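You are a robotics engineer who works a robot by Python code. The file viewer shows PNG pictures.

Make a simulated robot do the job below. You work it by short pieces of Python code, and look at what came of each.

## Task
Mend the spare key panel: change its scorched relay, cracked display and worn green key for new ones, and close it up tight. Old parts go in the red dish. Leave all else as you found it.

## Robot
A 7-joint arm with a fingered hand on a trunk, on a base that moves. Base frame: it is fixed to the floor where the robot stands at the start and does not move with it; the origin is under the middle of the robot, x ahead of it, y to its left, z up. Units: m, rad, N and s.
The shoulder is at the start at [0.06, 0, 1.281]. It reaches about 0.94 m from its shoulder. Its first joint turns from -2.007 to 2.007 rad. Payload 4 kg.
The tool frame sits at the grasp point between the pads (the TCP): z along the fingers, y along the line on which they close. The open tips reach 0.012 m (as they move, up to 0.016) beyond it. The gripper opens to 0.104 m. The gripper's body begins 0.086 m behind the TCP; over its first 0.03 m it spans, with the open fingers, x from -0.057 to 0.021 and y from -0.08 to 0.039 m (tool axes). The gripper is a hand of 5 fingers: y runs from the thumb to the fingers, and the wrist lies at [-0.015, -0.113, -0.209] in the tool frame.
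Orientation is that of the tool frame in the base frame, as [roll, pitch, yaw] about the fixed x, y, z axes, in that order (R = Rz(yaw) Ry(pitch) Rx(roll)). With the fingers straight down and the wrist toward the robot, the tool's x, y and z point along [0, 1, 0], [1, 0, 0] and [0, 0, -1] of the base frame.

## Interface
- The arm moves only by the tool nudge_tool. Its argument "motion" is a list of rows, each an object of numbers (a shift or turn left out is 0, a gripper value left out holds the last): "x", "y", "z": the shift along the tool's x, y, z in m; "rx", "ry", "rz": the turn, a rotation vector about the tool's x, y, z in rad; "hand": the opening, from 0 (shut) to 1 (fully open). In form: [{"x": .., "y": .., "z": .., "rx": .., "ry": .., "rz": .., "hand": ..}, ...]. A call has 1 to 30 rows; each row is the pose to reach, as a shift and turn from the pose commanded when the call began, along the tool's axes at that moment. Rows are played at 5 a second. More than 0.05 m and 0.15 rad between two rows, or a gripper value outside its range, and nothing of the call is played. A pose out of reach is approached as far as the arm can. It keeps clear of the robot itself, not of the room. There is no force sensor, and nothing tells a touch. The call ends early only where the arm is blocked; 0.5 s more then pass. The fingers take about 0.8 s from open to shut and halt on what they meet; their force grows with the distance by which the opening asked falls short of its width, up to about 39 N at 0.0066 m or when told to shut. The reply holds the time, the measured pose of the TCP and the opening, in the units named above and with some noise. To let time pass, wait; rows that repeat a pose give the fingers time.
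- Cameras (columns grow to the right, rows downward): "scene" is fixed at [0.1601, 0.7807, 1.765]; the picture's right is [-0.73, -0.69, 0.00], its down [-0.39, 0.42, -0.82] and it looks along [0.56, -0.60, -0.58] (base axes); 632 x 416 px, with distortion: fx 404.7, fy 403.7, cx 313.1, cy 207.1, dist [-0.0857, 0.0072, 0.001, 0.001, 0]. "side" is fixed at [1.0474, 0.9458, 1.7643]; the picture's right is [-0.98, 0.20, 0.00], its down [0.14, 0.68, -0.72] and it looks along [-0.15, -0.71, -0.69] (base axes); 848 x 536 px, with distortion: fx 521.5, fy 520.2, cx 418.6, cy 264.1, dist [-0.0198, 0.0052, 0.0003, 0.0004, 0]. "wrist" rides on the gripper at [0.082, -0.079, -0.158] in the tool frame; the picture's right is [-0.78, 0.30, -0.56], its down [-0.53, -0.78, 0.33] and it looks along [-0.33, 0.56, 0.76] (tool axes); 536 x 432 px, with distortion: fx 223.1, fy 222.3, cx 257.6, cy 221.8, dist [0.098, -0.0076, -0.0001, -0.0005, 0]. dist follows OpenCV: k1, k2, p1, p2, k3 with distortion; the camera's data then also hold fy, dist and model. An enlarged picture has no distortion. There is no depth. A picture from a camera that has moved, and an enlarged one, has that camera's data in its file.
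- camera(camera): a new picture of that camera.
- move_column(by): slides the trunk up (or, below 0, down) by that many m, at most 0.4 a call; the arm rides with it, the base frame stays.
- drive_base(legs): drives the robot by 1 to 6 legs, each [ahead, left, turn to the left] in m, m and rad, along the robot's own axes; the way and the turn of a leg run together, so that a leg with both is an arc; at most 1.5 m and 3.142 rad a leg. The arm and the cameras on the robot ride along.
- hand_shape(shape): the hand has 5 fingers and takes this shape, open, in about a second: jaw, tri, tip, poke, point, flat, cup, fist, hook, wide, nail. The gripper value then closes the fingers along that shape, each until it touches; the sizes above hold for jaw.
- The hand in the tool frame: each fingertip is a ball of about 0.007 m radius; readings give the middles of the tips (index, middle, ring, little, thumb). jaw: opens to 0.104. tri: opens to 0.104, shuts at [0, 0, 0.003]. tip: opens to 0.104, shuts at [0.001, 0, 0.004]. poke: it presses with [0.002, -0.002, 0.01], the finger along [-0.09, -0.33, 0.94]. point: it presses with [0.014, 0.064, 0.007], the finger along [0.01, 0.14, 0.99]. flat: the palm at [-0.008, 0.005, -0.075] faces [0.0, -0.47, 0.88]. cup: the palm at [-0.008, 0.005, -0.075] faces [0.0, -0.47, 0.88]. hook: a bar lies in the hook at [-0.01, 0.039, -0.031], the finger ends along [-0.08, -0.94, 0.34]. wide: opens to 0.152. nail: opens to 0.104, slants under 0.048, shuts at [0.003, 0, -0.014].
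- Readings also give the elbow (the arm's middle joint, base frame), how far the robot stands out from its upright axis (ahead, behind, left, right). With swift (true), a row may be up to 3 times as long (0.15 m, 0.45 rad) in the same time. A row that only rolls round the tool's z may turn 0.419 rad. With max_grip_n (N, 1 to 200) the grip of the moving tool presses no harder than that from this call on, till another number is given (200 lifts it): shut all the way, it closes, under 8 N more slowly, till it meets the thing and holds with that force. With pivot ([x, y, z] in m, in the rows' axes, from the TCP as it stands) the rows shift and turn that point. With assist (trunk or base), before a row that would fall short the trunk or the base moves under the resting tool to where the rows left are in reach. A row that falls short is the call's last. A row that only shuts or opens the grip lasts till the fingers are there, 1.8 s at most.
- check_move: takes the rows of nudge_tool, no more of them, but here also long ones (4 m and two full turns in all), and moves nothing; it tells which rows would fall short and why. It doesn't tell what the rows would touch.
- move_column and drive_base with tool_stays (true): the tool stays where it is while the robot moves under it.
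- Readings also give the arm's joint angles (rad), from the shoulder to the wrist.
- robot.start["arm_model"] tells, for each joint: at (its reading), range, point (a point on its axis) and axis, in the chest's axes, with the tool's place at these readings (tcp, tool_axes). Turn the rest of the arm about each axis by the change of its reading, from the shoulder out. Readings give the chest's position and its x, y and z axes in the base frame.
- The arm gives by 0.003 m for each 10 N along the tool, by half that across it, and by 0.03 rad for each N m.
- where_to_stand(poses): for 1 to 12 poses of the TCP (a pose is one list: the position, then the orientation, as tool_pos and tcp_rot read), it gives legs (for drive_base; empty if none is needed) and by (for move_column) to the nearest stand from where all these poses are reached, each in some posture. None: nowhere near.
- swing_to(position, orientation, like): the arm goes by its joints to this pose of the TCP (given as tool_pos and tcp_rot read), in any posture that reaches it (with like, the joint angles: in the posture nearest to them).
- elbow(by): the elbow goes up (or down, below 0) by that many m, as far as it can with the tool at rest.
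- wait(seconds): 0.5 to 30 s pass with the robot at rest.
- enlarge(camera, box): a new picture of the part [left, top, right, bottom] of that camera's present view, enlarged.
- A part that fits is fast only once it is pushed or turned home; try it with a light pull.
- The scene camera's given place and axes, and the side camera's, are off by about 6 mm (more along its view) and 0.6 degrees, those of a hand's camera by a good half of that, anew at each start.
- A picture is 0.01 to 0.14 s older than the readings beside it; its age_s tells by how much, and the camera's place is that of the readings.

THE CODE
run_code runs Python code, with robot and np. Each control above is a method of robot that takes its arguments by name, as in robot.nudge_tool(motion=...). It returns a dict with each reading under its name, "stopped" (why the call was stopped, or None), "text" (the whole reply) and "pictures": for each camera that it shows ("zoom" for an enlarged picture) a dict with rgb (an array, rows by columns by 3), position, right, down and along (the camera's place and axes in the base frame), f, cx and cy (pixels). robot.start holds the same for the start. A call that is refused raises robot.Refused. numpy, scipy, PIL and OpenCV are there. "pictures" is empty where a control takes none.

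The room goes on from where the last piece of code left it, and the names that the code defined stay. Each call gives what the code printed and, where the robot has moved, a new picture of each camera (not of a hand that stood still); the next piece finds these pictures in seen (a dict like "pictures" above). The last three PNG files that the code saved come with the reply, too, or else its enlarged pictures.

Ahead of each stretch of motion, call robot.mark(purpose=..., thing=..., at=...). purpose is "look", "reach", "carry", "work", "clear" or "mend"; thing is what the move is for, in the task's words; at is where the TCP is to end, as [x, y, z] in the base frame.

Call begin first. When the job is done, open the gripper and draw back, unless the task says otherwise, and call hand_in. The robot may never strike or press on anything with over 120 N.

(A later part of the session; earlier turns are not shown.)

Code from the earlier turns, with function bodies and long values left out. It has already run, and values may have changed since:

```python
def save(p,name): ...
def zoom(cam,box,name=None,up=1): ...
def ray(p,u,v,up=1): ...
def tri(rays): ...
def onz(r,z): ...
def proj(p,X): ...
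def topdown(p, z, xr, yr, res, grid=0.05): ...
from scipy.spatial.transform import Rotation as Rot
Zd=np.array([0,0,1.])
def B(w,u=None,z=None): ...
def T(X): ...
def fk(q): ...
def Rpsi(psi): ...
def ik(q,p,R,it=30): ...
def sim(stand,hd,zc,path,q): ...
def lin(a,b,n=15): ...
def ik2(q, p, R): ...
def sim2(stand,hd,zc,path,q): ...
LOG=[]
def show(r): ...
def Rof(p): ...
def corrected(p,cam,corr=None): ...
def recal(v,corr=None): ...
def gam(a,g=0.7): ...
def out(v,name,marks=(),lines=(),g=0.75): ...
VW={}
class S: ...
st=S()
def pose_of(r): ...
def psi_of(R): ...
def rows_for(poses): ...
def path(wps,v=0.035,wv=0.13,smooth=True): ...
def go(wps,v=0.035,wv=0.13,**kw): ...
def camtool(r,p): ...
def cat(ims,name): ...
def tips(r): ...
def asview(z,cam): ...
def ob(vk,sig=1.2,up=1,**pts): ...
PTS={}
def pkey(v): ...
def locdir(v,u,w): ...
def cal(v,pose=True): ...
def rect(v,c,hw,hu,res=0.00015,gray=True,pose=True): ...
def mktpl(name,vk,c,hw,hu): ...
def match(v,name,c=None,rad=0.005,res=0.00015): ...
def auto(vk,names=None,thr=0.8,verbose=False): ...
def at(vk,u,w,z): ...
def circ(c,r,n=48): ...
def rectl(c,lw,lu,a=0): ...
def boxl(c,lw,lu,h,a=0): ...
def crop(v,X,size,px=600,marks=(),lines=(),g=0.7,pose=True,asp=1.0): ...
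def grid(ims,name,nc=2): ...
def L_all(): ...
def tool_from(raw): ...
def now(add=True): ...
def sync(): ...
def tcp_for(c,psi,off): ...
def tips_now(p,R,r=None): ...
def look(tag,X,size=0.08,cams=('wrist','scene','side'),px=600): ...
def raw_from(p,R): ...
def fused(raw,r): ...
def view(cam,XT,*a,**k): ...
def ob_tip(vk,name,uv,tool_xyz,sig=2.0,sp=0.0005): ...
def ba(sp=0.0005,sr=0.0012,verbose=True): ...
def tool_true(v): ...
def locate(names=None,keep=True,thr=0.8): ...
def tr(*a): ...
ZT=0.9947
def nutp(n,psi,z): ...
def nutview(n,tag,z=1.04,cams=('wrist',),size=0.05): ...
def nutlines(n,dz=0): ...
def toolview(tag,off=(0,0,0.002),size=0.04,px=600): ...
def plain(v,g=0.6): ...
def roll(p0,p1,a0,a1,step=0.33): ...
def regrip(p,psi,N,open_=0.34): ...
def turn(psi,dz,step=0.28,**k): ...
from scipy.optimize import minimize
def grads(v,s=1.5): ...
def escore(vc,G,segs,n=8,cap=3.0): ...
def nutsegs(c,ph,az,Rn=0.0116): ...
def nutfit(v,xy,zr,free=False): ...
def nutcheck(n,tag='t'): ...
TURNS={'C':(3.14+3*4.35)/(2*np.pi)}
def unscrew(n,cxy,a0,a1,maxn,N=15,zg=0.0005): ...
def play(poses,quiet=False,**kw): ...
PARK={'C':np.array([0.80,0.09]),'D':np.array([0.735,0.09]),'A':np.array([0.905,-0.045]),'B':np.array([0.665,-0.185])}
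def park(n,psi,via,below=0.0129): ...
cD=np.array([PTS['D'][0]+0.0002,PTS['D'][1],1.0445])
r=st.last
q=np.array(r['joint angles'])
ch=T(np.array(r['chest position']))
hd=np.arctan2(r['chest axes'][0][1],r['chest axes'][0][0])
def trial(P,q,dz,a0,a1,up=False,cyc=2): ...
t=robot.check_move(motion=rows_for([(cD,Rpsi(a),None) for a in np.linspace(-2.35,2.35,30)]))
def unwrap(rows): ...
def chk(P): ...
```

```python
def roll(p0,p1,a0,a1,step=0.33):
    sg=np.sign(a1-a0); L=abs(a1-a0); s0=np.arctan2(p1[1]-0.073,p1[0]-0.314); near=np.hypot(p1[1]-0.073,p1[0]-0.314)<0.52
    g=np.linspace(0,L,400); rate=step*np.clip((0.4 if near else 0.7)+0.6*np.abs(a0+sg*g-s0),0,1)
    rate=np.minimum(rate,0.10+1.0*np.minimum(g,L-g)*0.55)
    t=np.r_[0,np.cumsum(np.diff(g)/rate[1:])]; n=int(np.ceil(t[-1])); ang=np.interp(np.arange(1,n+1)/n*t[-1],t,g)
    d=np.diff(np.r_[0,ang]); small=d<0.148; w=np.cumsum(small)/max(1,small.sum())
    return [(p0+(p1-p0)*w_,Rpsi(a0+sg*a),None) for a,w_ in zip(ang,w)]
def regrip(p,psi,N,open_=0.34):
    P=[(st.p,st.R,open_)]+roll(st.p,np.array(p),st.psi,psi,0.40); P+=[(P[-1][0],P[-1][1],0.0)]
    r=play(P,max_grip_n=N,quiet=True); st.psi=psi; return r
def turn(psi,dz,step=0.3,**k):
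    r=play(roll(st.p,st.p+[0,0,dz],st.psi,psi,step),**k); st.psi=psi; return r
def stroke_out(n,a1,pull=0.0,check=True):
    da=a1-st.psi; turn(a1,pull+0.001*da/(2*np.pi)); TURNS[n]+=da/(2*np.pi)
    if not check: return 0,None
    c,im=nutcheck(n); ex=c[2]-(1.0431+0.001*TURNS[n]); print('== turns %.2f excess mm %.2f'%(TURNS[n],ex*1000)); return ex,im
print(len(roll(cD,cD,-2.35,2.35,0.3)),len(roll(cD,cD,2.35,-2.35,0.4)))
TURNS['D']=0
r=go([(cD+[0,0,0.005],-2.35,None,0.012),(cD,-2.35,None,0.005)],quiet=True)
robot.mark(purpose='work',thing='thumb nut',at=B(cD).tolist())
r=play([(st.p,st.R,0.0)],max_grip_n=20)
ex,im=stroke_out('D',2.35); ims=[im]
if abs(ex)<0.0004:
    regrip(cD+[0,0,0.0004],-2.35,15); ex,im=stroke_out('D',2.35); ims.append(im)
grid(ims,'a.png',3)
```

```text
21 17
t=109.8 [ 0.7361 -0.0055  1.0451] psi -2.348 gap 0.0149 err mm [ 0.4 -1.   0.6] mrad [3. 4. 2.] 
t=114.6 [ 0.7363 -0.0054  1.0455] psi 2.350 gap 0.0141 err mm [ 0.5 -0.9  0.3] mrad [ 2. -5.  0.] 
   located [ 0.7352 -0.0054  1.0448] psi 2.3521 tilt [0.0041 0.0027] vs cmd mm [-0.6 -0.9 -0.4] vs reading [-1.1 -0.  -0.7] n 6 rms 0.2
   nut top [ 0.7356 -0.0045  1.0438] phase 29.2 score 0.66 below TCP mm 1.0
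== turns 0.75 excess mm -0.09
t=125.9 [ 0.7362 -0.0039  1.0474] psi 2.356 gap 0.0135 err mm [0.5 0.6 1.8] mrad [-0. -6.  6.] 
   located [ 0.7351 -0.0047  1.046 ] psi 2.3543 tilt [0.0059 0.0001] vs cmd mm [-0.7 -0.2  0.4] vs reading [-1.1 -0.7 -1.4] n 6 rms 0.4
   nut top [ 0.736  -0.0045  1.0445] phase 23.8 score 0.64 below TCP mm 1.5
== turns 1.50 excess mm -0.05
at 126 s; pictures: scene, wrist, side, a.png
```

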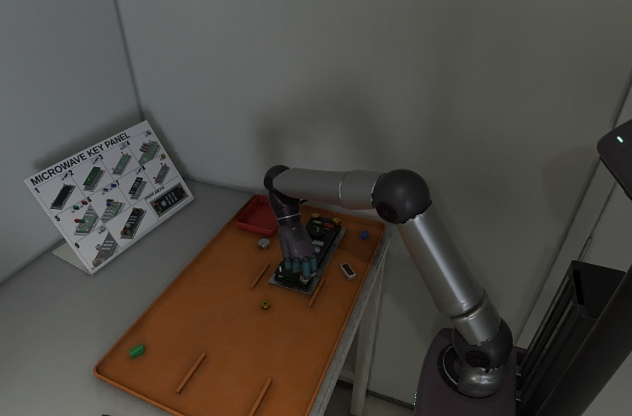

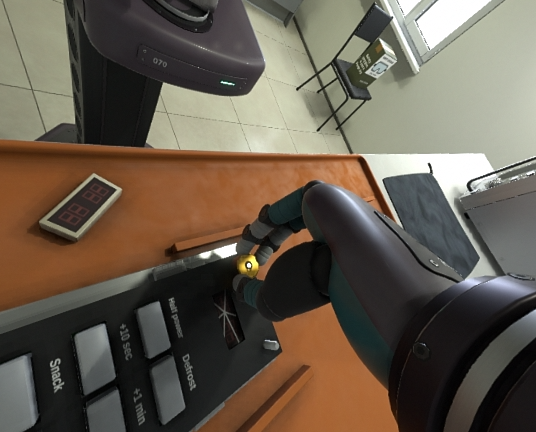

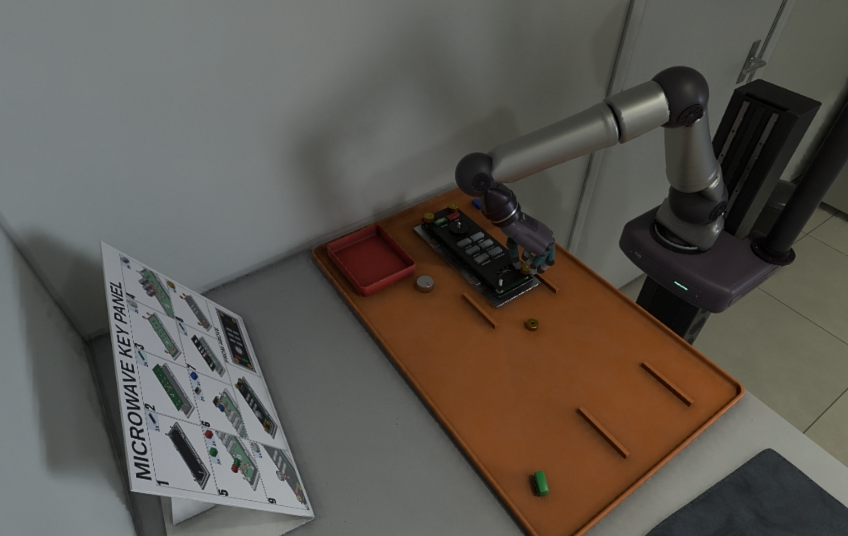

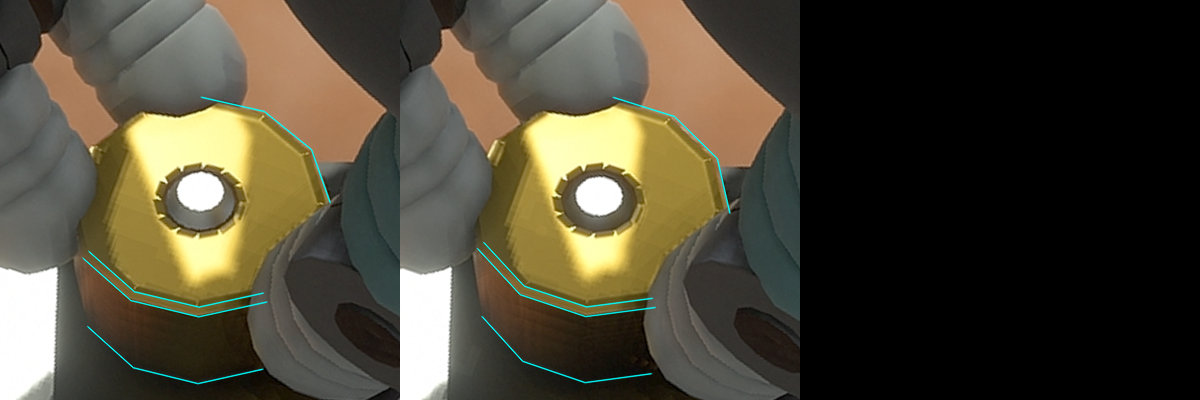

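```python
ims=[]
for i in range(4):
    regrip([cD[0],cD[1],1.0433+0.001*TURNS['D']],-2.35,15)
    ex,im=stroke_out('D',2.35,pull=0.002 if i==3 else 0.0003); ims.append(im)
    if abs(ex)>0.0005: break
grid(ims,'a.png',4)
```

```text
t=136.8 [ 0.7366 -0.0042  1.0461] psi 2.355 gap 0.0137 err mm [0.8 0.3 0.3] mrad [ 5. -5.  5.] 
   located [ 0.7358 -0.0044  1.0454] psi 2.3539 tilt [0.0048 0.0059] vs cmd mm [ 0.   0.1 -0.4] vs reading [-0.8 -0.2 -0.7] n 6 rms 0.2
   nut top [ 0.7359 -0.0045  1.0453] phase 25.8 score 0.66 below TCP mm 0.1
== turns 2.24 excess mm -0.02
t=147.9 [ 0.7354 -0.0058  1.0474] psi 2.352 gap 0.0156 err mm [-0.4 -1.3  0.8] mrad [1. 4. 2.] 
   located [ 0.7344 -0.0059  1.046 ] psi 2.3505 tilt [-0.0036  0.0016] vs cmd mm [-1.3 -1.4 -0.6] vs reading [-0.9 -0.2 -1.4] n 6 rms 0.3
   nut top [ 0.7361 -0.0045  1.046 ] phase 16.7 score 0.69 below TCP mm 0.0
== turns 2.99 excess mm -0.09
t=159.5 [ 0.7356 -0.0046  1.0486] psi 2.353 gap 0.0143 err mm [-0.1 -0.1  1.3] mrad [ 4. -9.  3.] 
   located [ 0.7353 -0.0048  1.0469] psi 2.3528 tilt [0.0096 0.0043] vs cmd mm [-0.5 -0.3 -0.4] vs reading [-0.4 -0.2 -1.7] n 6 rms 0.3
   nut top [ 0.7359 -0.0045  1.0467] phase 22.7 score 0.68 below TCP mm 0.2
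== turns 3.74 excess mm -0.14
t=170.6 [ 0.7348 -0.0034  1.0495] psi 2.353 gap 0.0137 err mm [-0.9  1.1 -0.3] mrad [-3.  0.  3.] 
   located [ 0.7347 -0.0047  1.0491] psi 2.3522 tilt [-0.0007 -0.0012] vs cmd mm [-1.  -0.2 -0.7] vs reading [-0.1 -1.3 -0.4] n 6 rms 0.3
   nut top [ 0.7356 -0.0045  1.0503] phase 18.9 score 0.50 below TCP mm -1.1
== turns 4.49 excess mm 2.68
at 171 s; pictures: scene, wrist, side, a.png
```

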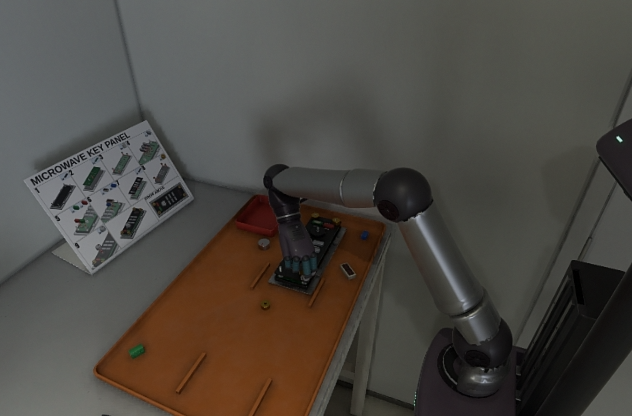

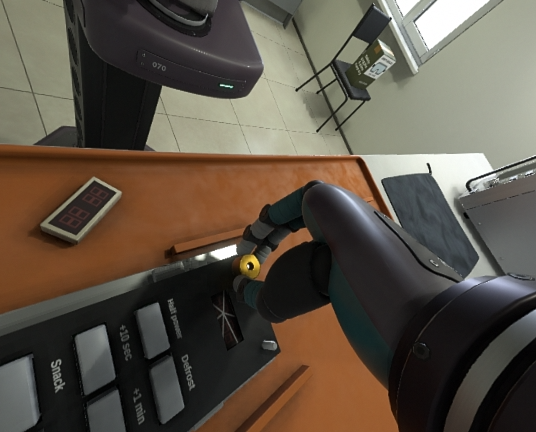

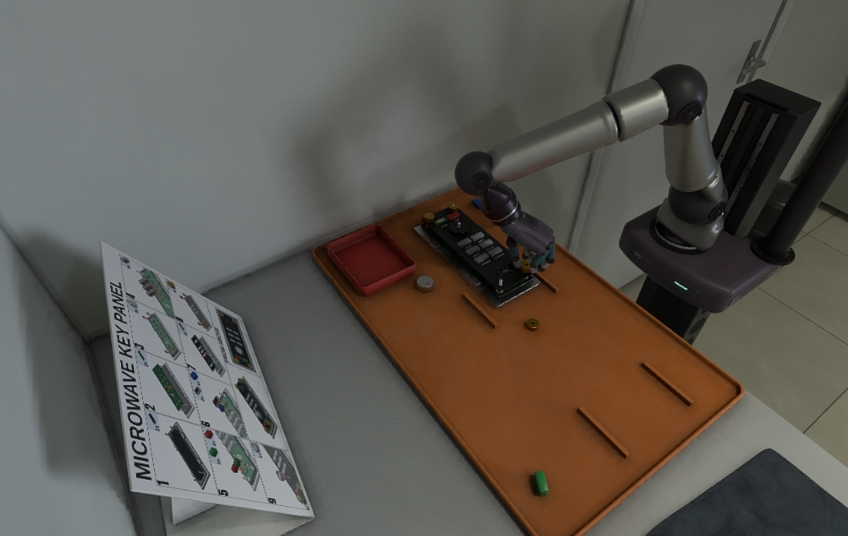

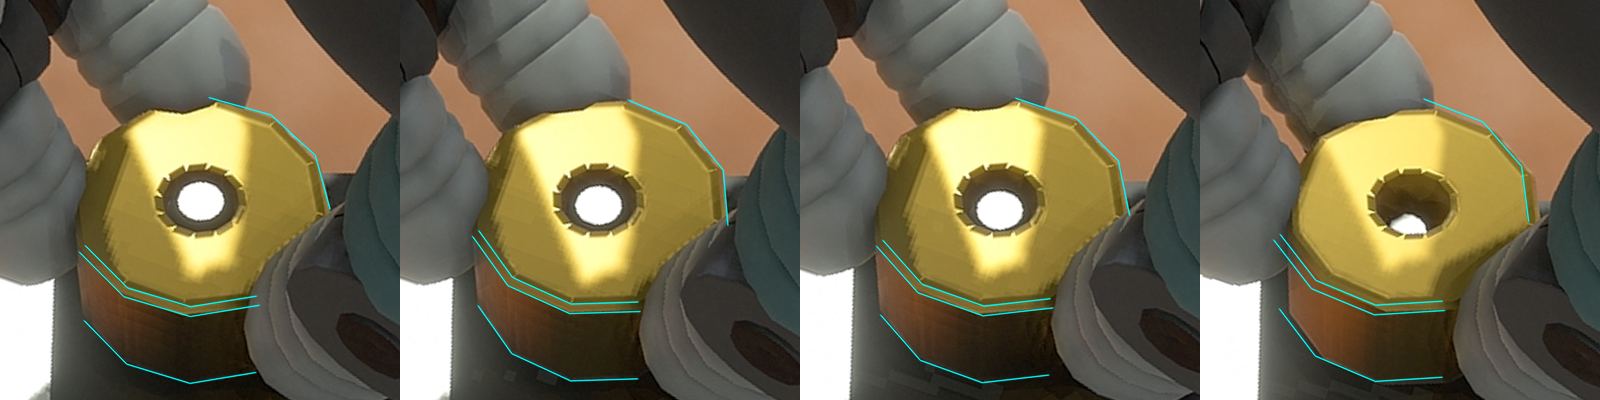

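```python
robot.mark(purpose='carry',thing='thumb nut',at=B(*PARK['D'],1.007).tolist())
r=go([(st.p+[0,0,0.009],st.R,None,0.003),(st.p+[0,0,0.019],st.R,None,0.006)]); print(r['fingertips'])
p,R=locate(keep=True); v=toolview('t1',size=0.05)
vs=look('t2',p-[0,0,0.008],0.06,cams=('scene','side'))
c,ph,s,sg=nutfit(v,p[:2],(p[2]-0.005,p[2]+0.005)); print('in hand',R.T@B(c-p),s)
grid([crop(v,c,0.045,500,lines=sg)]+[crop(w,p-[0,0,0.008],0.06,500,lines=[circ(c,0.0116),circ(c-[0,0,0.012],0.0116)]) for w in vs],'a.png',3)
```

```text
t=172.6 [ 0.7347 -0.0062  1.0702] psi 2.353 gap 0.0144 err mm [-1.1 -1.7  1.4] mrad [-2.  3.  3.] 
[[0.0083, 0.0117, 0.0033], [-0.0085, 0.0121, 0.004], [-0.0247, -0.0042, -0.0645], [-0.0365, -0.0061, -0.071], [-0.0019, -0.0174, 0.003]]
   located [ 0.7347 -0.0065  1.0686] psi 2.3526 tilt [-0.0038 -0.0016] vs cmd mm [-1.1 -2.  -0.2] vs reading [ 0.  -0.3 -1.6] n 6 rms 0.2
in hand [-0.     -0.     -0.0003] 0.4233288585446103
at 173 s; pictures: scene, wrist, side, a.png
```

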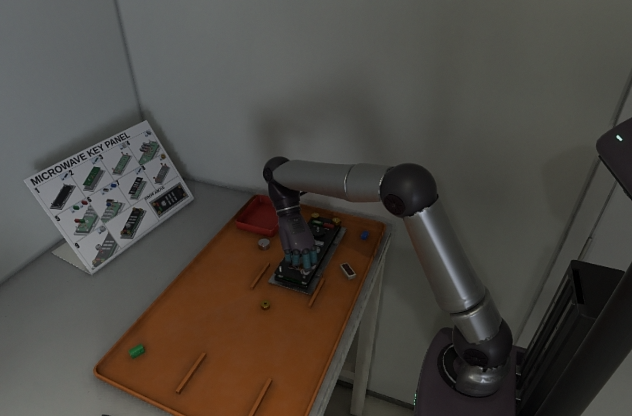

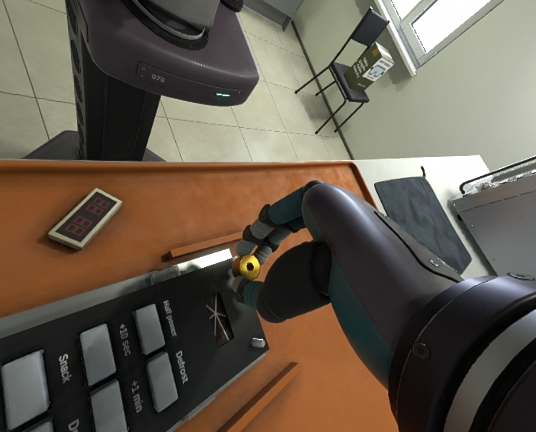

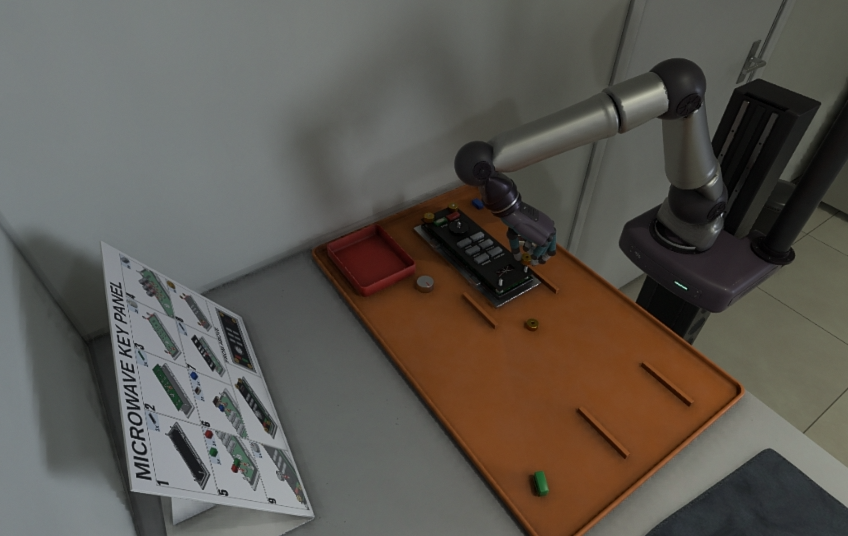

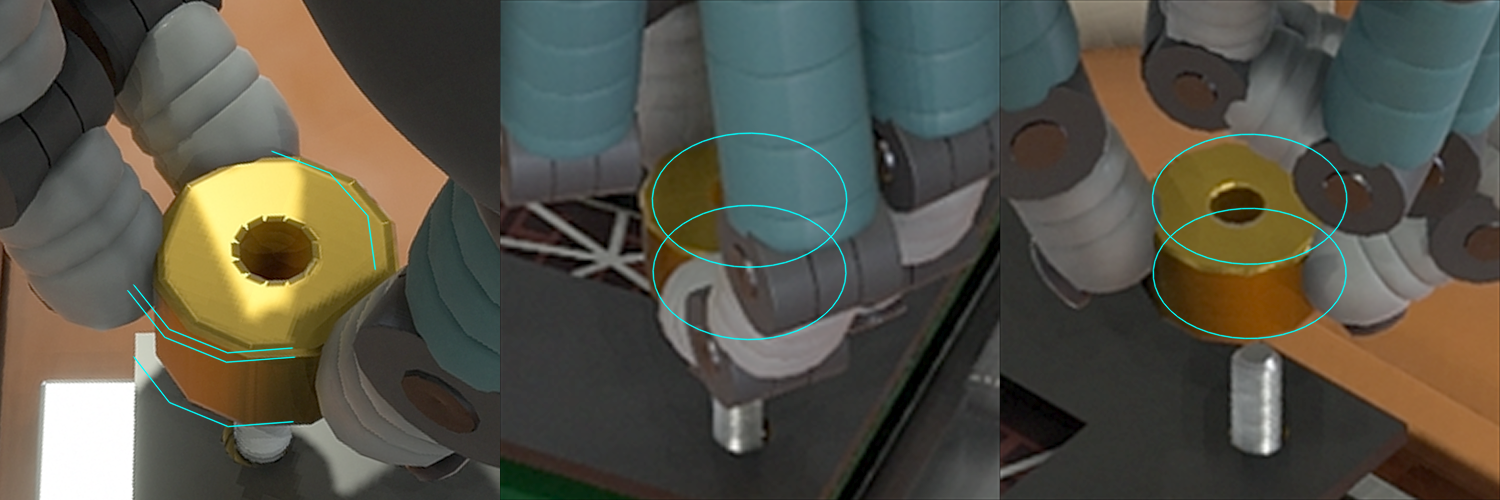

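```python
park('D',0.7,[((0.735,0.045,1.068),1.6),((0.735,0.085,1.045),0.9)],below=0.0127)
PARK['B']=np.array([0.662,-0.185])
cB=np.array([PTS['B'][0],PTS['B'][1],1.0478])
robot.mark(purpose='reach',thing='thumb nut',at=B(cB).tolist())
wps=[(st.p+[0,0,0.02],0.7,None,0.012),((0.735,0.07,1.066),0.2),((0.737,-0.08,1.085),-1.2),((0.737,-0.22,1.08),-2.3),(cB+[0,0,0.017],-2.7,0.33)]
P=path(wps,wv=0.145); print(len(P),chk(P))
r=go(wps,wv=0.145); st.psi=-2.7; print(r['joint angles'],T(np.array(r['elbow'])))
locate()
v=view('wrist',[*PTS['B'][:2],1.04],0.05,500); c,ph,s,sg=nutfit(v,PTS['B'][:2],(1.04,1.046)); print(c,np.degrees(ph),s)
print(chk([(cB,Rpsi(a),None) for a in np.linspace(-2.7,0.2,15)]))
w=view('side',[*PARK['D'],1.0],0.06,300); w2=view('side',st.p+[0,0,0.1],0.35,500)
grid([crop(v,c,0.045,500,lines=sg),crop(w,[*PARK['D'],1.0],0.06,500,lines=[circ([*PARK['D'],ZT+0.012],0.0116)]),plain(w2)],'a.png',3)
```

```text
t=176.6 [0.735  0.0911 1.0103] psi 0.698 gap 0.0138 err mm [-0.   1.1  2.9] mrad [ 5.  1. -2.] 
27 every row is in reach
t=184.3 [ 0.7392 -0.2482  1.064 ] psi -2.698 gap 0.0341 err mm [ 2.5 -1.4 -0.8] mrad [-2.  1.  2.] 
[0.159, 0.81, -0.613, 1.025, -0.145, 1.71, 2.023] [0.5638 0.0365 1.327 ]
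   located [ 0.7385 -0.2483  1.0637] psi -2.7002 tilt [-0.0006 -0.0019] vs cmd mm [ 1.8 -1.5 -1.1] vs reading [-0.7 -0.1 -0.3] n 3 rms 0.3
[ 0.7368 -0.2466  1.0433] 28.59886293618633 0.8919563146126338
every row is in reach
at 184 s; pictures: scene, wrist, side, a.png
```

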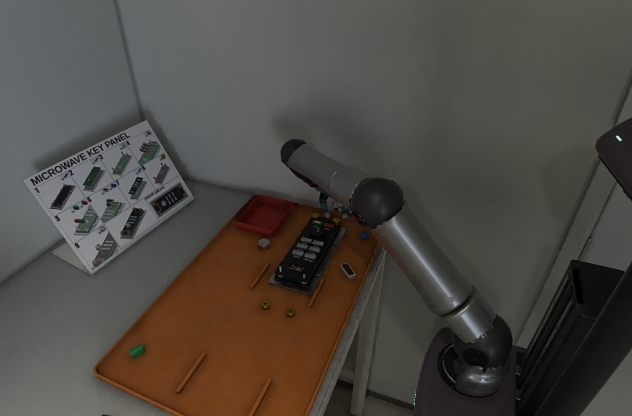

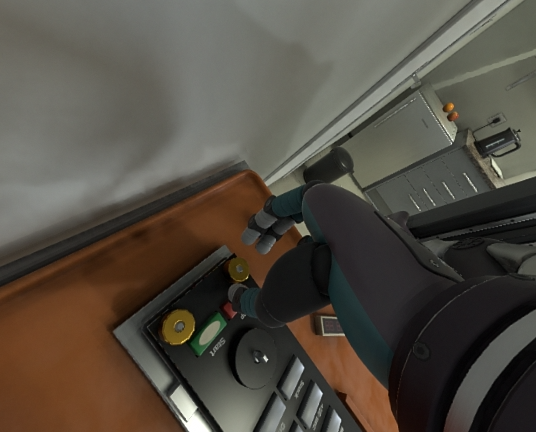

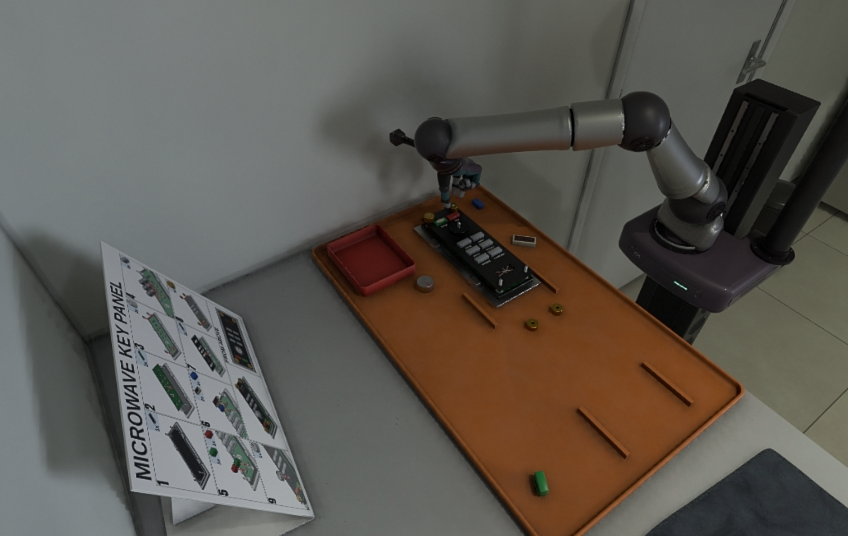

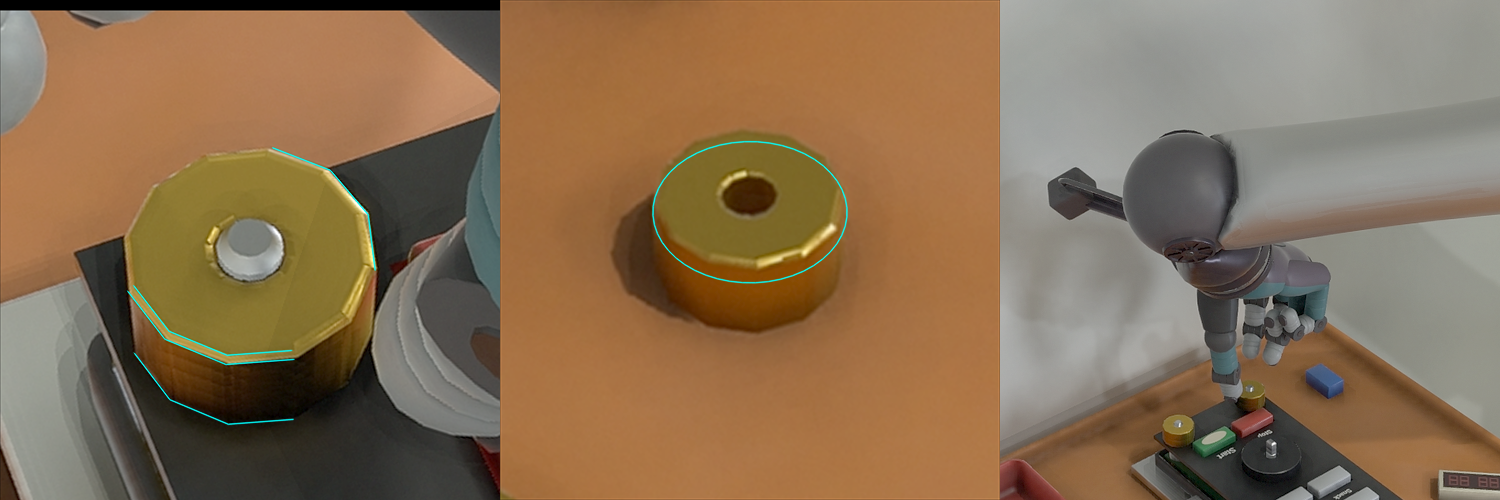

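```python
cB=np.array([PTS['B'][0]-0.001,PTS['B'][1]+0.0008,1.0480])
r=go([(cB+[0,0,0.005],-2.7,None,0.012),(cB,-2.7,None,0.005)])
robot.mark(purpose='work',thing='thumb nut',at=B(cB).tolist())
r=play([(st.p,st.R,0.0)],max_grip_n=18); print(r['fingertips'])
c,im=nutcheck('B'); p,R=st.loc
vs=look('t2',[*PTS['B'][:2],1.04],0.06,cams=('side',))
grid([im,crop(vs[0],[*PTS['B'][:2],1.04],0.06,500,marks=tips_now(p,R))],'a.png')
```

```text
t=185.3 [ 0.7375 -0.2474  1.0475] psi -2.698 gap 0.0336 err mm [ 1.7 -1.4 -0.5] mrad [1. 1. 2.] 
t=186.7 [ 0.7374 -0.2472  1.0477] psi -2.696 gap 0.0173 err mm [ 1.7 -1.3 -0.3] mrad [1. 1. 4.] 
[[0.0089, 0.0136, 0.0036], [-0.0099, 0.0149, 0.0034], [-0.0242, -0.0069, -0.0571], [-0.0359, -0.0077, -0.0638], [0.0012, -0.0166, 0.0026]]
   located [ 0.7379 -0.2478  1.0463] psi -2.6983 tilt [-0.0013 -0.0003] vs cmd mm [ 2.1 -1.8 -1.7] vs reading [ 0.4 -0.6 -1.4] n 3 rms 0.3
   nut top [ 0.7368 -0.2466  1.0433] phase 0.2 score 0.85 below TCP mm 3.0
at 187 s; pictures: scene, wrist, side, a.png
```

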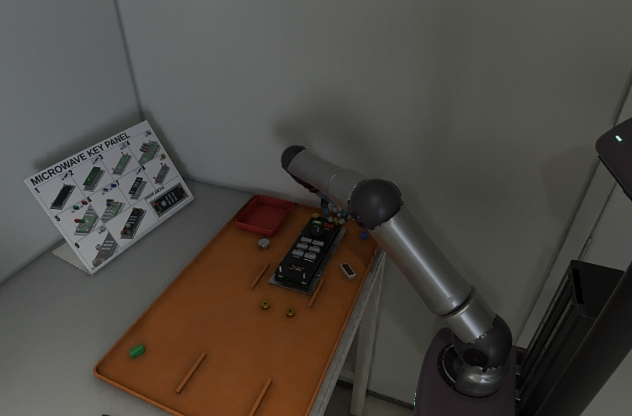

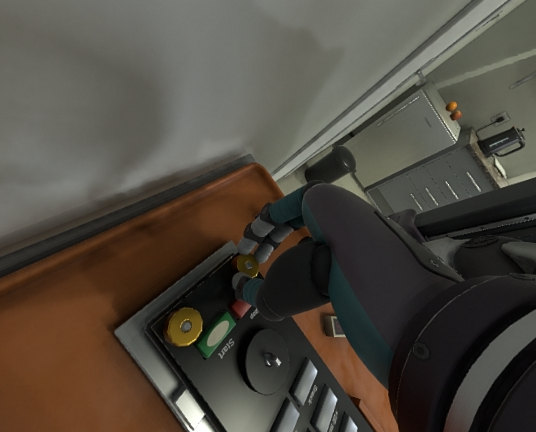

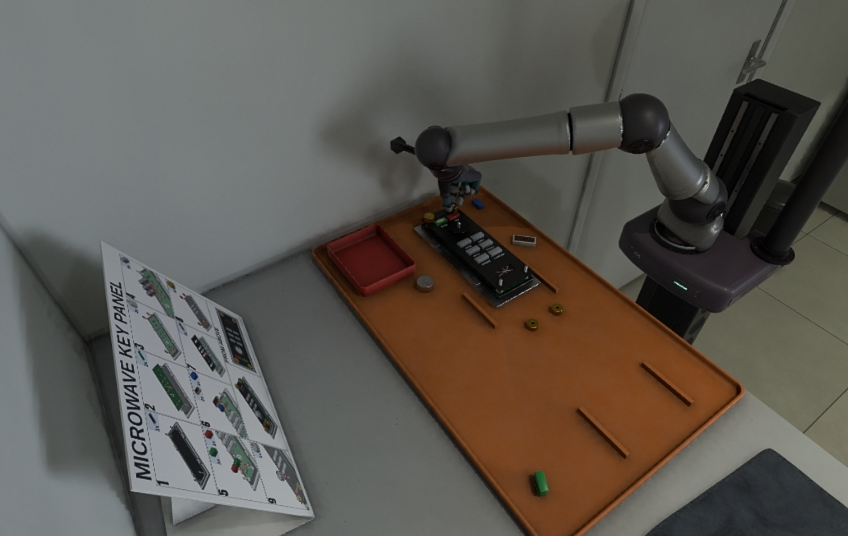

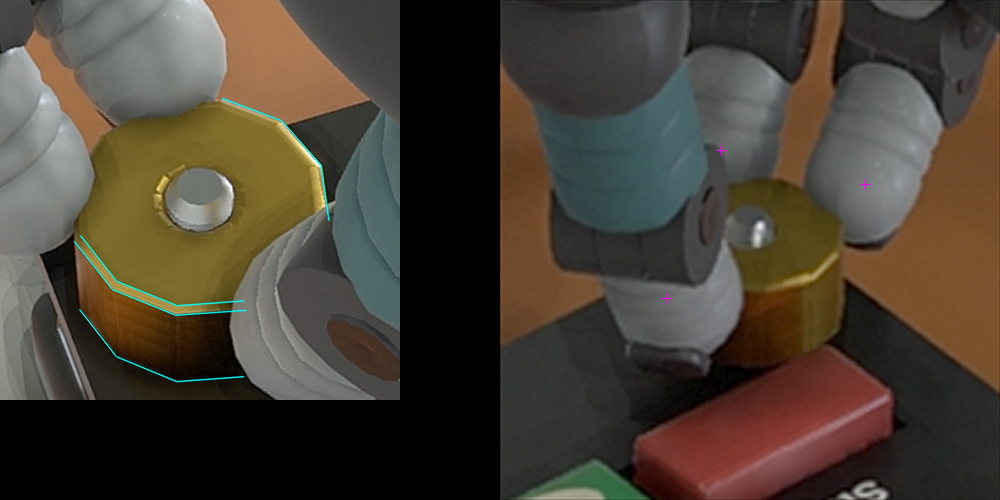

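```python
TURNS['B']=0; TURNS['A']=0
eB=np.array([PTS['B'][0],PTS['B'][1],1.0483])
r=go([(cB+[0,0,0.0008],-2.42),(eB,0.15)],wv=0.145); st.psi=0.15; TURNS['B']+=2.85/(2*np.pi); print(r['fingertips'],r['joint angles'],T(np.array(r['elbow'])))
c,im=nutcheck('B'); p,R=st.loc
vs=look('t2',[*PTS['B'][:2],1.04],0.06,cams=('scene',)); w2=view('side',st.p+[0,0,0.1],0.35,500)
grid([im,crop(vs[0],[*PTS['B'][:2],1.04],0.06,500,marks=tips_now(p,R)),plain(w2)],'a.png',3)
```

```text
t=191.3 [ 0.738  -0.2466  1.0519] psi 0.153 gap 0.0135 err mm [1.3 0.2 3.6] mrad [-6. -3.  3.] 
[[0.0083, 0.0085, 0.0025], [-0.0095, 0.0117, 0.0027], [-0.0244, -0.004, -0.065], [-0.0363, -0.0058, -0.0704], [0.0023, -0.0103, 0.0007]] [1.215, 0.485, 0.513, 1.543, 0.396, 0.805, -1.182] [ 0.3662 -0.0817  1.3939]
   located [ 0.7376 -0.2463  1.0511] psi 0.1521 tilt [ 0.0047 -0.0055] vs cmd mm [0.8 0.5 2.8] vs reading [-0.5  0.3 -0.8] n 9 rms 0.2
   nut top [ 0.7368 -0.2468  1.0429] phase 0.3 score 0.80 below TCP mm 8.2
at 191 s; pictures: scene, wrist, side, a.png
```

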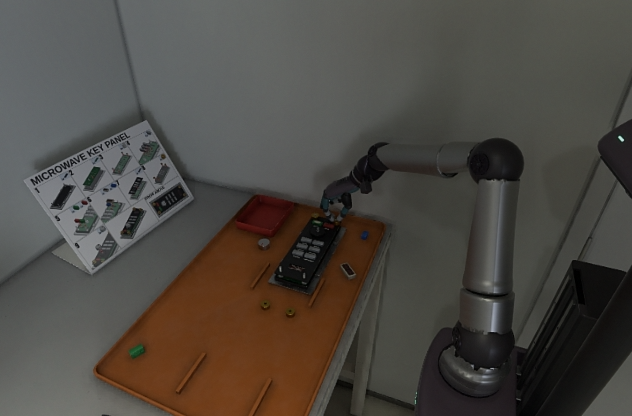

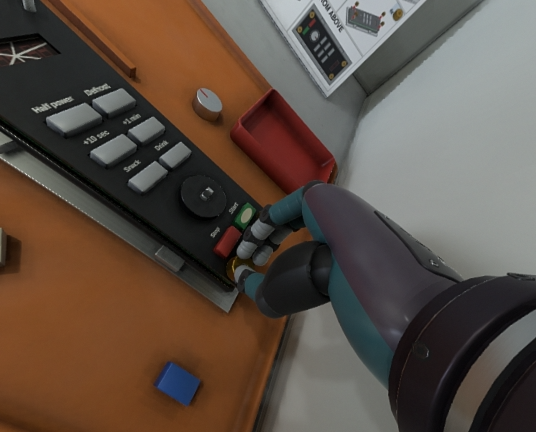

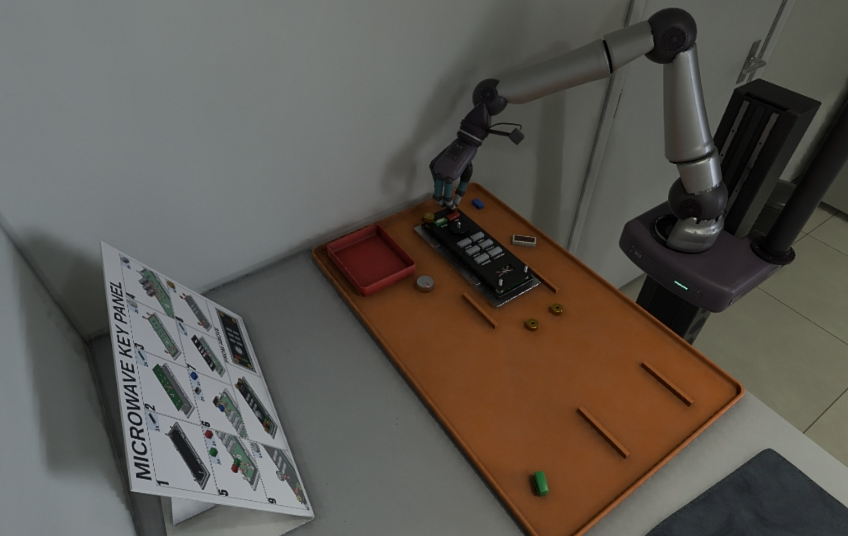

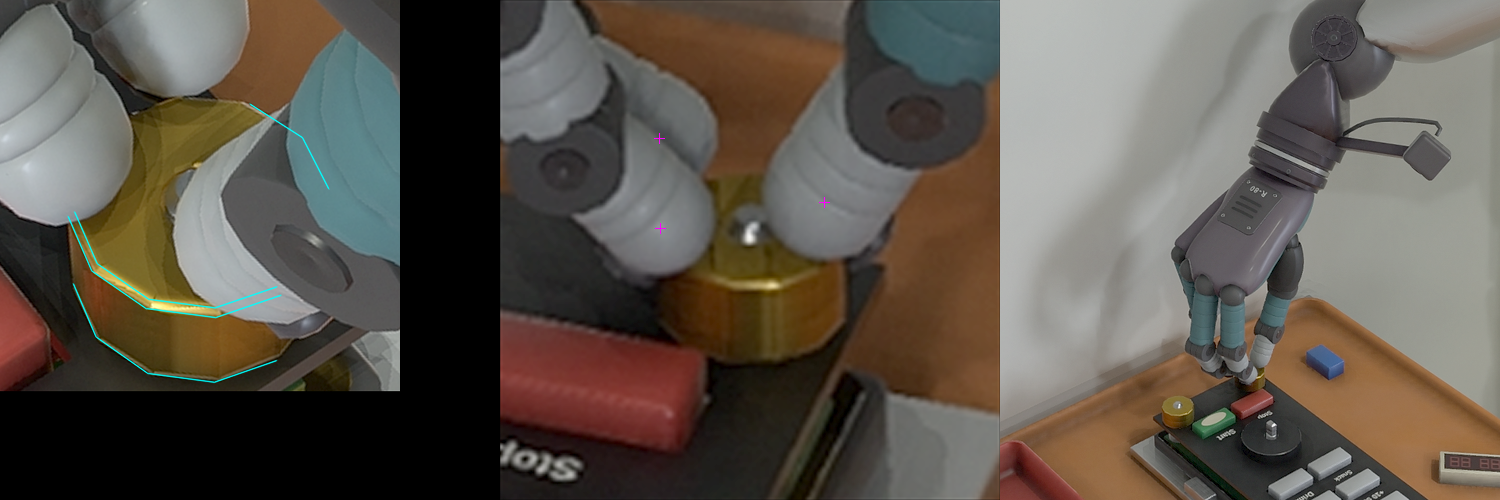

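```python
TURNS['B']=0
robot.mark(purpose='mend',thing='thumb nut',at=B(eB[0],eB[1],1.0445).tolist())
play([(st.p,st.R,0.33)],quiet=True)
lB=np.array([PTS['B'][0]-0.0005,PTS['B'][1]+0.0003,1.0447])
r=go([(eB,-0.3),(lB,-0.85),(lB,-1.0)],wv=0.145); st.psi=-1.0
robot.mark(purpose='work',thing='thumb nut',at=B(lB).tolist())
r=play([(st.p,st.R,0.0)],max_grip_n=20); c,im0=nutcheck('B')
r=go([(lB+[0.0003,-0.0003,0.0002],0.05)],wv=0.12); st.psi=0.05; TURNS['B']+=1.05/(2*np.pi); print(r['fingertips'])
c,im=nutcheck('B'); p,R=st.loc
vs=look('t2',[*PTS['B'][:2],1.04],0.06,cams=('scene',))
grid([im0,im,crop(vs[0],[*PTS['B'][:2],1.04],0.06,400,marks=tips_now(p,R))],'a.png',3)
```

```text
t=196.2 [ 0.7362 -0.2469  1.0443] psi -0.999 gap 0.0346 err mm [-0.1 -0.5 -0.4] mrad [ 0. -1.  1.] 
t=197.7 [ 0.7362 -0.2473  1.0442] psi -0.999 gap 0.0173 err mm [-0.  -0.8 -0.5] mrad [ 0. -1.  1.] 
   located [ 0.7374 -0.2477  1.0435] psi -1.0009 tilt [ 0.0016 -0.0008] vs cmd mm [ 1.1 -1.2 -1.2] vs reading [ 1.2 -0.4 -0.7] n 4 rms 0.2
   nut top [ 0.7367 -0.2468  1.0432] phase 4.3 score 0.92 below TCP mm 0.3
t=200.1 [ 0.7361 -0.2465  1.0451] psi 0.055 gap 0.0145 err mm [-0.4  0.3  0.2] mrad [2. 3. 5.] 
[[0.0098, 0.0125, 0.0038], [-0.0093, 0.0118, 0.0031], [-0.025, -0.0041, -0.0648], [-0.0374, -0.0067, -0.0702], [0.0, -0.0167, 0.0016]]
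   located [ 0.7376 -0.2465  1.0436] psi 0.0518 tilt [-0.0015  0.0033] vs cmd mm [ 1.1  0.3 -1.3] vs reading [ 1.5  0.  -1.5] n 8 rms 0.2
   nut top [ 0.7368 -0.2468  1.0431] phase 29.9 score 0.97 below TCP mm 0.5
at 200 s; pictures: scene, wrist, side, a.png
```

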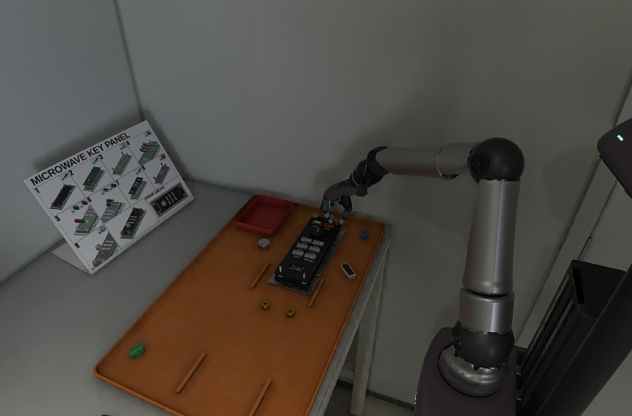

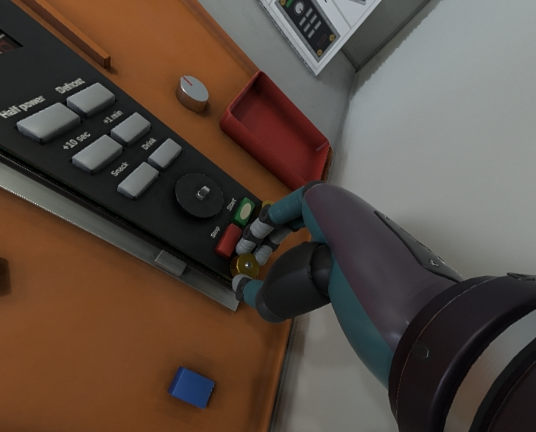

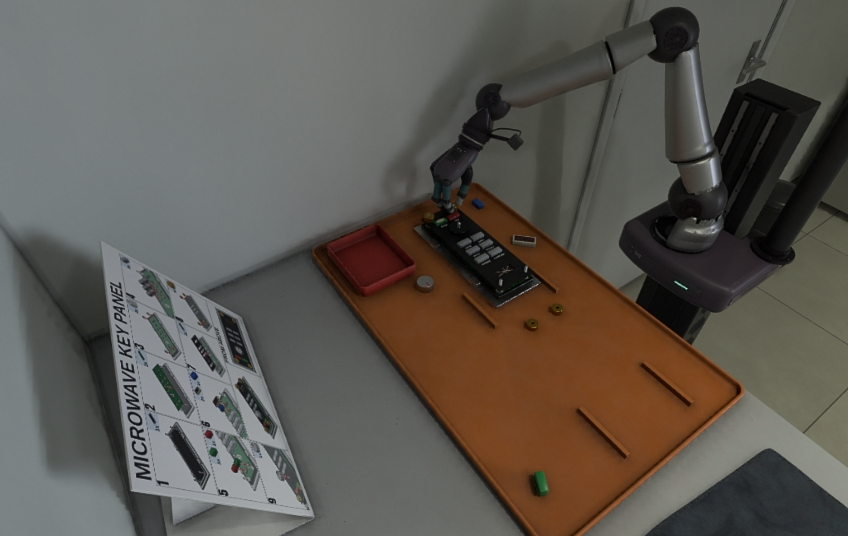

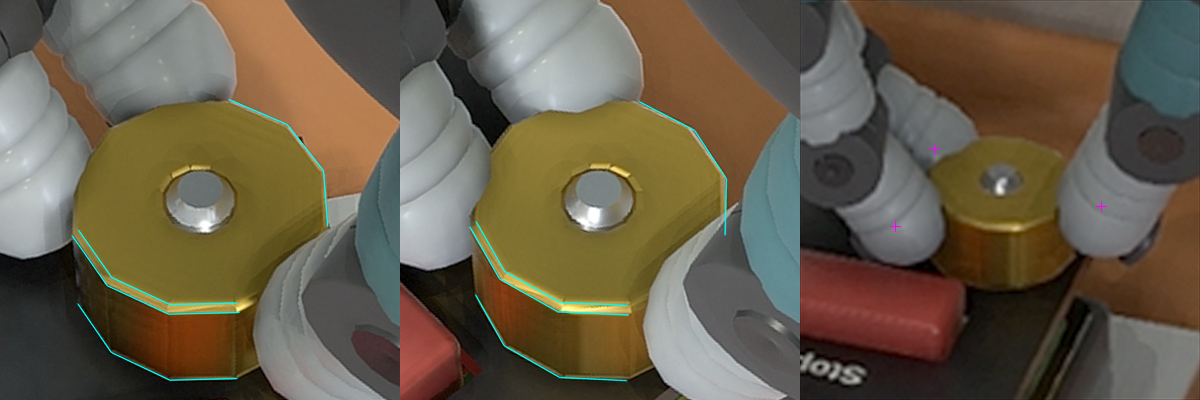

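```python
def ringsegs(c,r,n=16,ph=0): 
    a=ph+np.arange(n+1)*2*np.pi/n; P=np.array(c)+np.stack([r*np.cos(a),r*np.sin(a),0*a],1); return np.stack([P[:-1],P[1:]],1)
def studfit(v,c):
    vc=cal(v); G=grads(v,1.5); cp=T(vc['position']); az=np.arctan2(cp[1]-c[1],cp[0]-c[0]); t=np.array([-np.sin(az),np.cos(az),0])
    X=lambda x:np.array([c[0],c[1],1.0447])+t*x[1]*1e-3+Zd*x[0]*1e-3
    f=lambda x:-escore(vc,G,ringsegs(X(x),0.00195),n=3,cap=6)
    b=min((f((a,b_)),a,b_) for a in np.arange(-1,1.01,0.2) for b_ in (-0.2,0,0.2))
    o=minimize(f,b[1:],method='Nelder-Mead',options=dict(initial_simplex=np.array(b[1:])+np.r_[np.zeros((1,2)),np.eye(2)*0.15],xatol=0.01)); return X(o.x),-o.fun
ims=[]
for k,n in [('nC0wr','C'),('nC1wr','C'),('nC2wr','C'),('t','B')]:
    v=VW[k]; c,ph,s,sg=nutfit(v,PTS[n][:2],(1.040,1.05)); X,s2=studfit(v,c); print(k,'nut-stud mm %.2f'%((c[2]-X[2])*1000),round(s2,2),X)
    ims.append(crop(v,c,0.012,400,lines=ringsegs(X,0.00195)))
grid(ims,'a.png',4)
```

```text
nC0wr nut-stud mm -2.10 0.72 [ 0.8016 -0.0044  1.0452]
nC1wr nut-stud mm -2.02 0.74 [ 0.8017 -0.0044  1.0457]
nC2wr nut-stud mm -1.67 0.68 [ 0.8015 -0.0043  1.0453]
t nut-stud mm -1.68 0.72 [ 0.7368 -0.2467  1.0448]
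at 200 s; pictures: a.png
```

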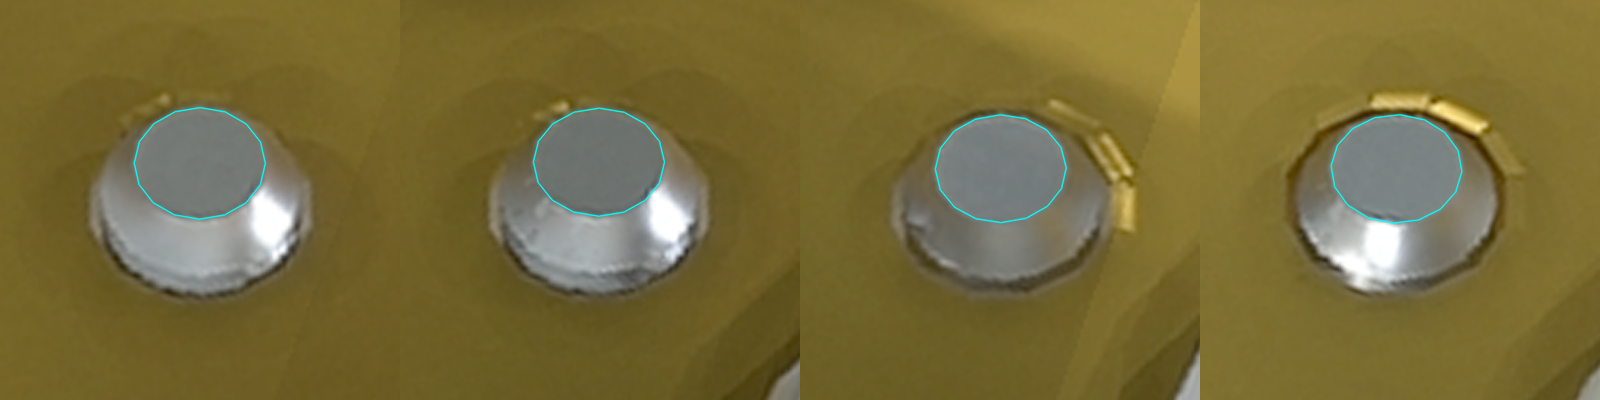

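```python
TURNS['B']=0.40
def roll(p0,p1,a0,a1,step=0.33,hop=0.0):
    sg=np.sign(a1-a0); L=abs(a1-a0); s0=np.arctan2(p1[1]-0.073,p1[0]-0.314); near=np.hypot(p1[1]-0.073,p1[0]-0.314)<0.50
    g=np.linspace(0,L,400); rate=step*np.clip((0.4 if near else 0.7)+0.6*np.abs(a0+sg*g-s0),0,1)
    rate=np.minimum(rate,0.10+1.0*np.minimum(g,L-g)*0.55)
    t=np.r_[0,np.cumsum(np.diff(g)/rate[1:])]; n=int(np.ceil(t[-1])); ang=np.interp(np.arange(1,n+1)/n*t[-1],t,g)
    d=np.diff(np.r_[0,ang]); small=d<0.148; small[1:-1]&=False; w=np.cumsum(small)/max(1,small.sum())
    if hop:
        top=np.array([p1[0],p1[1],max(p0[2],p1[2])+hop]); return [(top if i<n-1 else p1,Rpsi(a0+sg*a),None) for i,a in enumerate(ang)]
    return [(p0+(p1-p0)*w_,Rpsi(a0+sg*a),None) for a,w_ in zip(ang,w)]
def regrip(p,psi,N,open_=0.33,hop=0.0):
    P=[(st.p,st.R,open_)]+roll(st.p,np.array(p),st.psi,psi,0.40,hop); P+=[(P[-1][0],P[-1][1],0.0)]
    r=play(P,max_grip_n=N,quiet=True); st.psi=psi; return r
def nutcheck(n,tag='t',loc=True):
    if loc: locate(keep=False)
    v=toolview(tag); c,ph,s,sg=nutfit(v,PTS[n][:2],(1.040,1.054)); X,s2=studfit(v,c)
    st.nut=dict(c=c,ph=ph,rel=(c[2]-X[2])*1000+2.07,s2=s2)
    print('   nut top',c,'phase %.1f score %.2f'%(np.degrees(ph),s),'below TCP mm %.1f'%((st.loc[0][2]-c[2])*1000),'| by stud: %.2f turns (%.2f)'%(st.nut['rel'],s2))
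    return c,crop(v,c,0.035,400,lines=list(sg))
gB=np.array([PTS['B'][0]-0.0013,PTS['B'][1]+0.0008,1.0471])
robot.mark(purpose='work',thing='thumb nut',at=B(gB).tolist())
regrip(gB,-2.7,12,hop=0.002); c,im0=nutcheck('B')
ex,im=stroke_out('B',0.15,pull=-0.0007); print(st.last['fingertips'])
grid([im0,im],'a.png',2)
```

```text
located [ 0.7364 -0.2475  1.0456] psi -2.6981 tilt [-0.0019 -0.0004] vs cmd mm [ 1.  -1.5 -1.5] vs reading [-0.1 -0.8 -1.9] n 3 rms 0.3
   nut top [ 0.7368 -0.2466  1.0438] phase 0.1 score 0.90 below TCP mm 1.8 | by stud: 0.48 turns (0.65)
t=208.5 [ 0.7357 -0.2451  1.0487] psi 0.151 gap 0.015 err mm [0.2 0.8 1.8] mrad [-3.  1.  1.] 
   located [ 0.7365 -0.2451  1.0475] psi 0.1482 tilt [-0.0011 -0.0015] vs cmd mm [1.  0.9 0.7] vs reading [ 0.8  0.  -1.2] n 9 rms 0.2
   nut top [ 0.7368 -0.2467  1.0438] phase 14.2 score 0.96 below TCP mm 3.7 | by stud: 1.07 turns (0.80)
== turns 0.85 excess mm -0.18
[[0.0084, 0.0124, 0.0043], [-0.0094, 0.0134, 0.0034], [-0.0251, -0.0048, -0.0652], [-0.0371, -0.0045, -0.0709], [-0.0009, -0.0157, 0.003]]
at 208 s; pictures: scene, wrist, side, a.png
```

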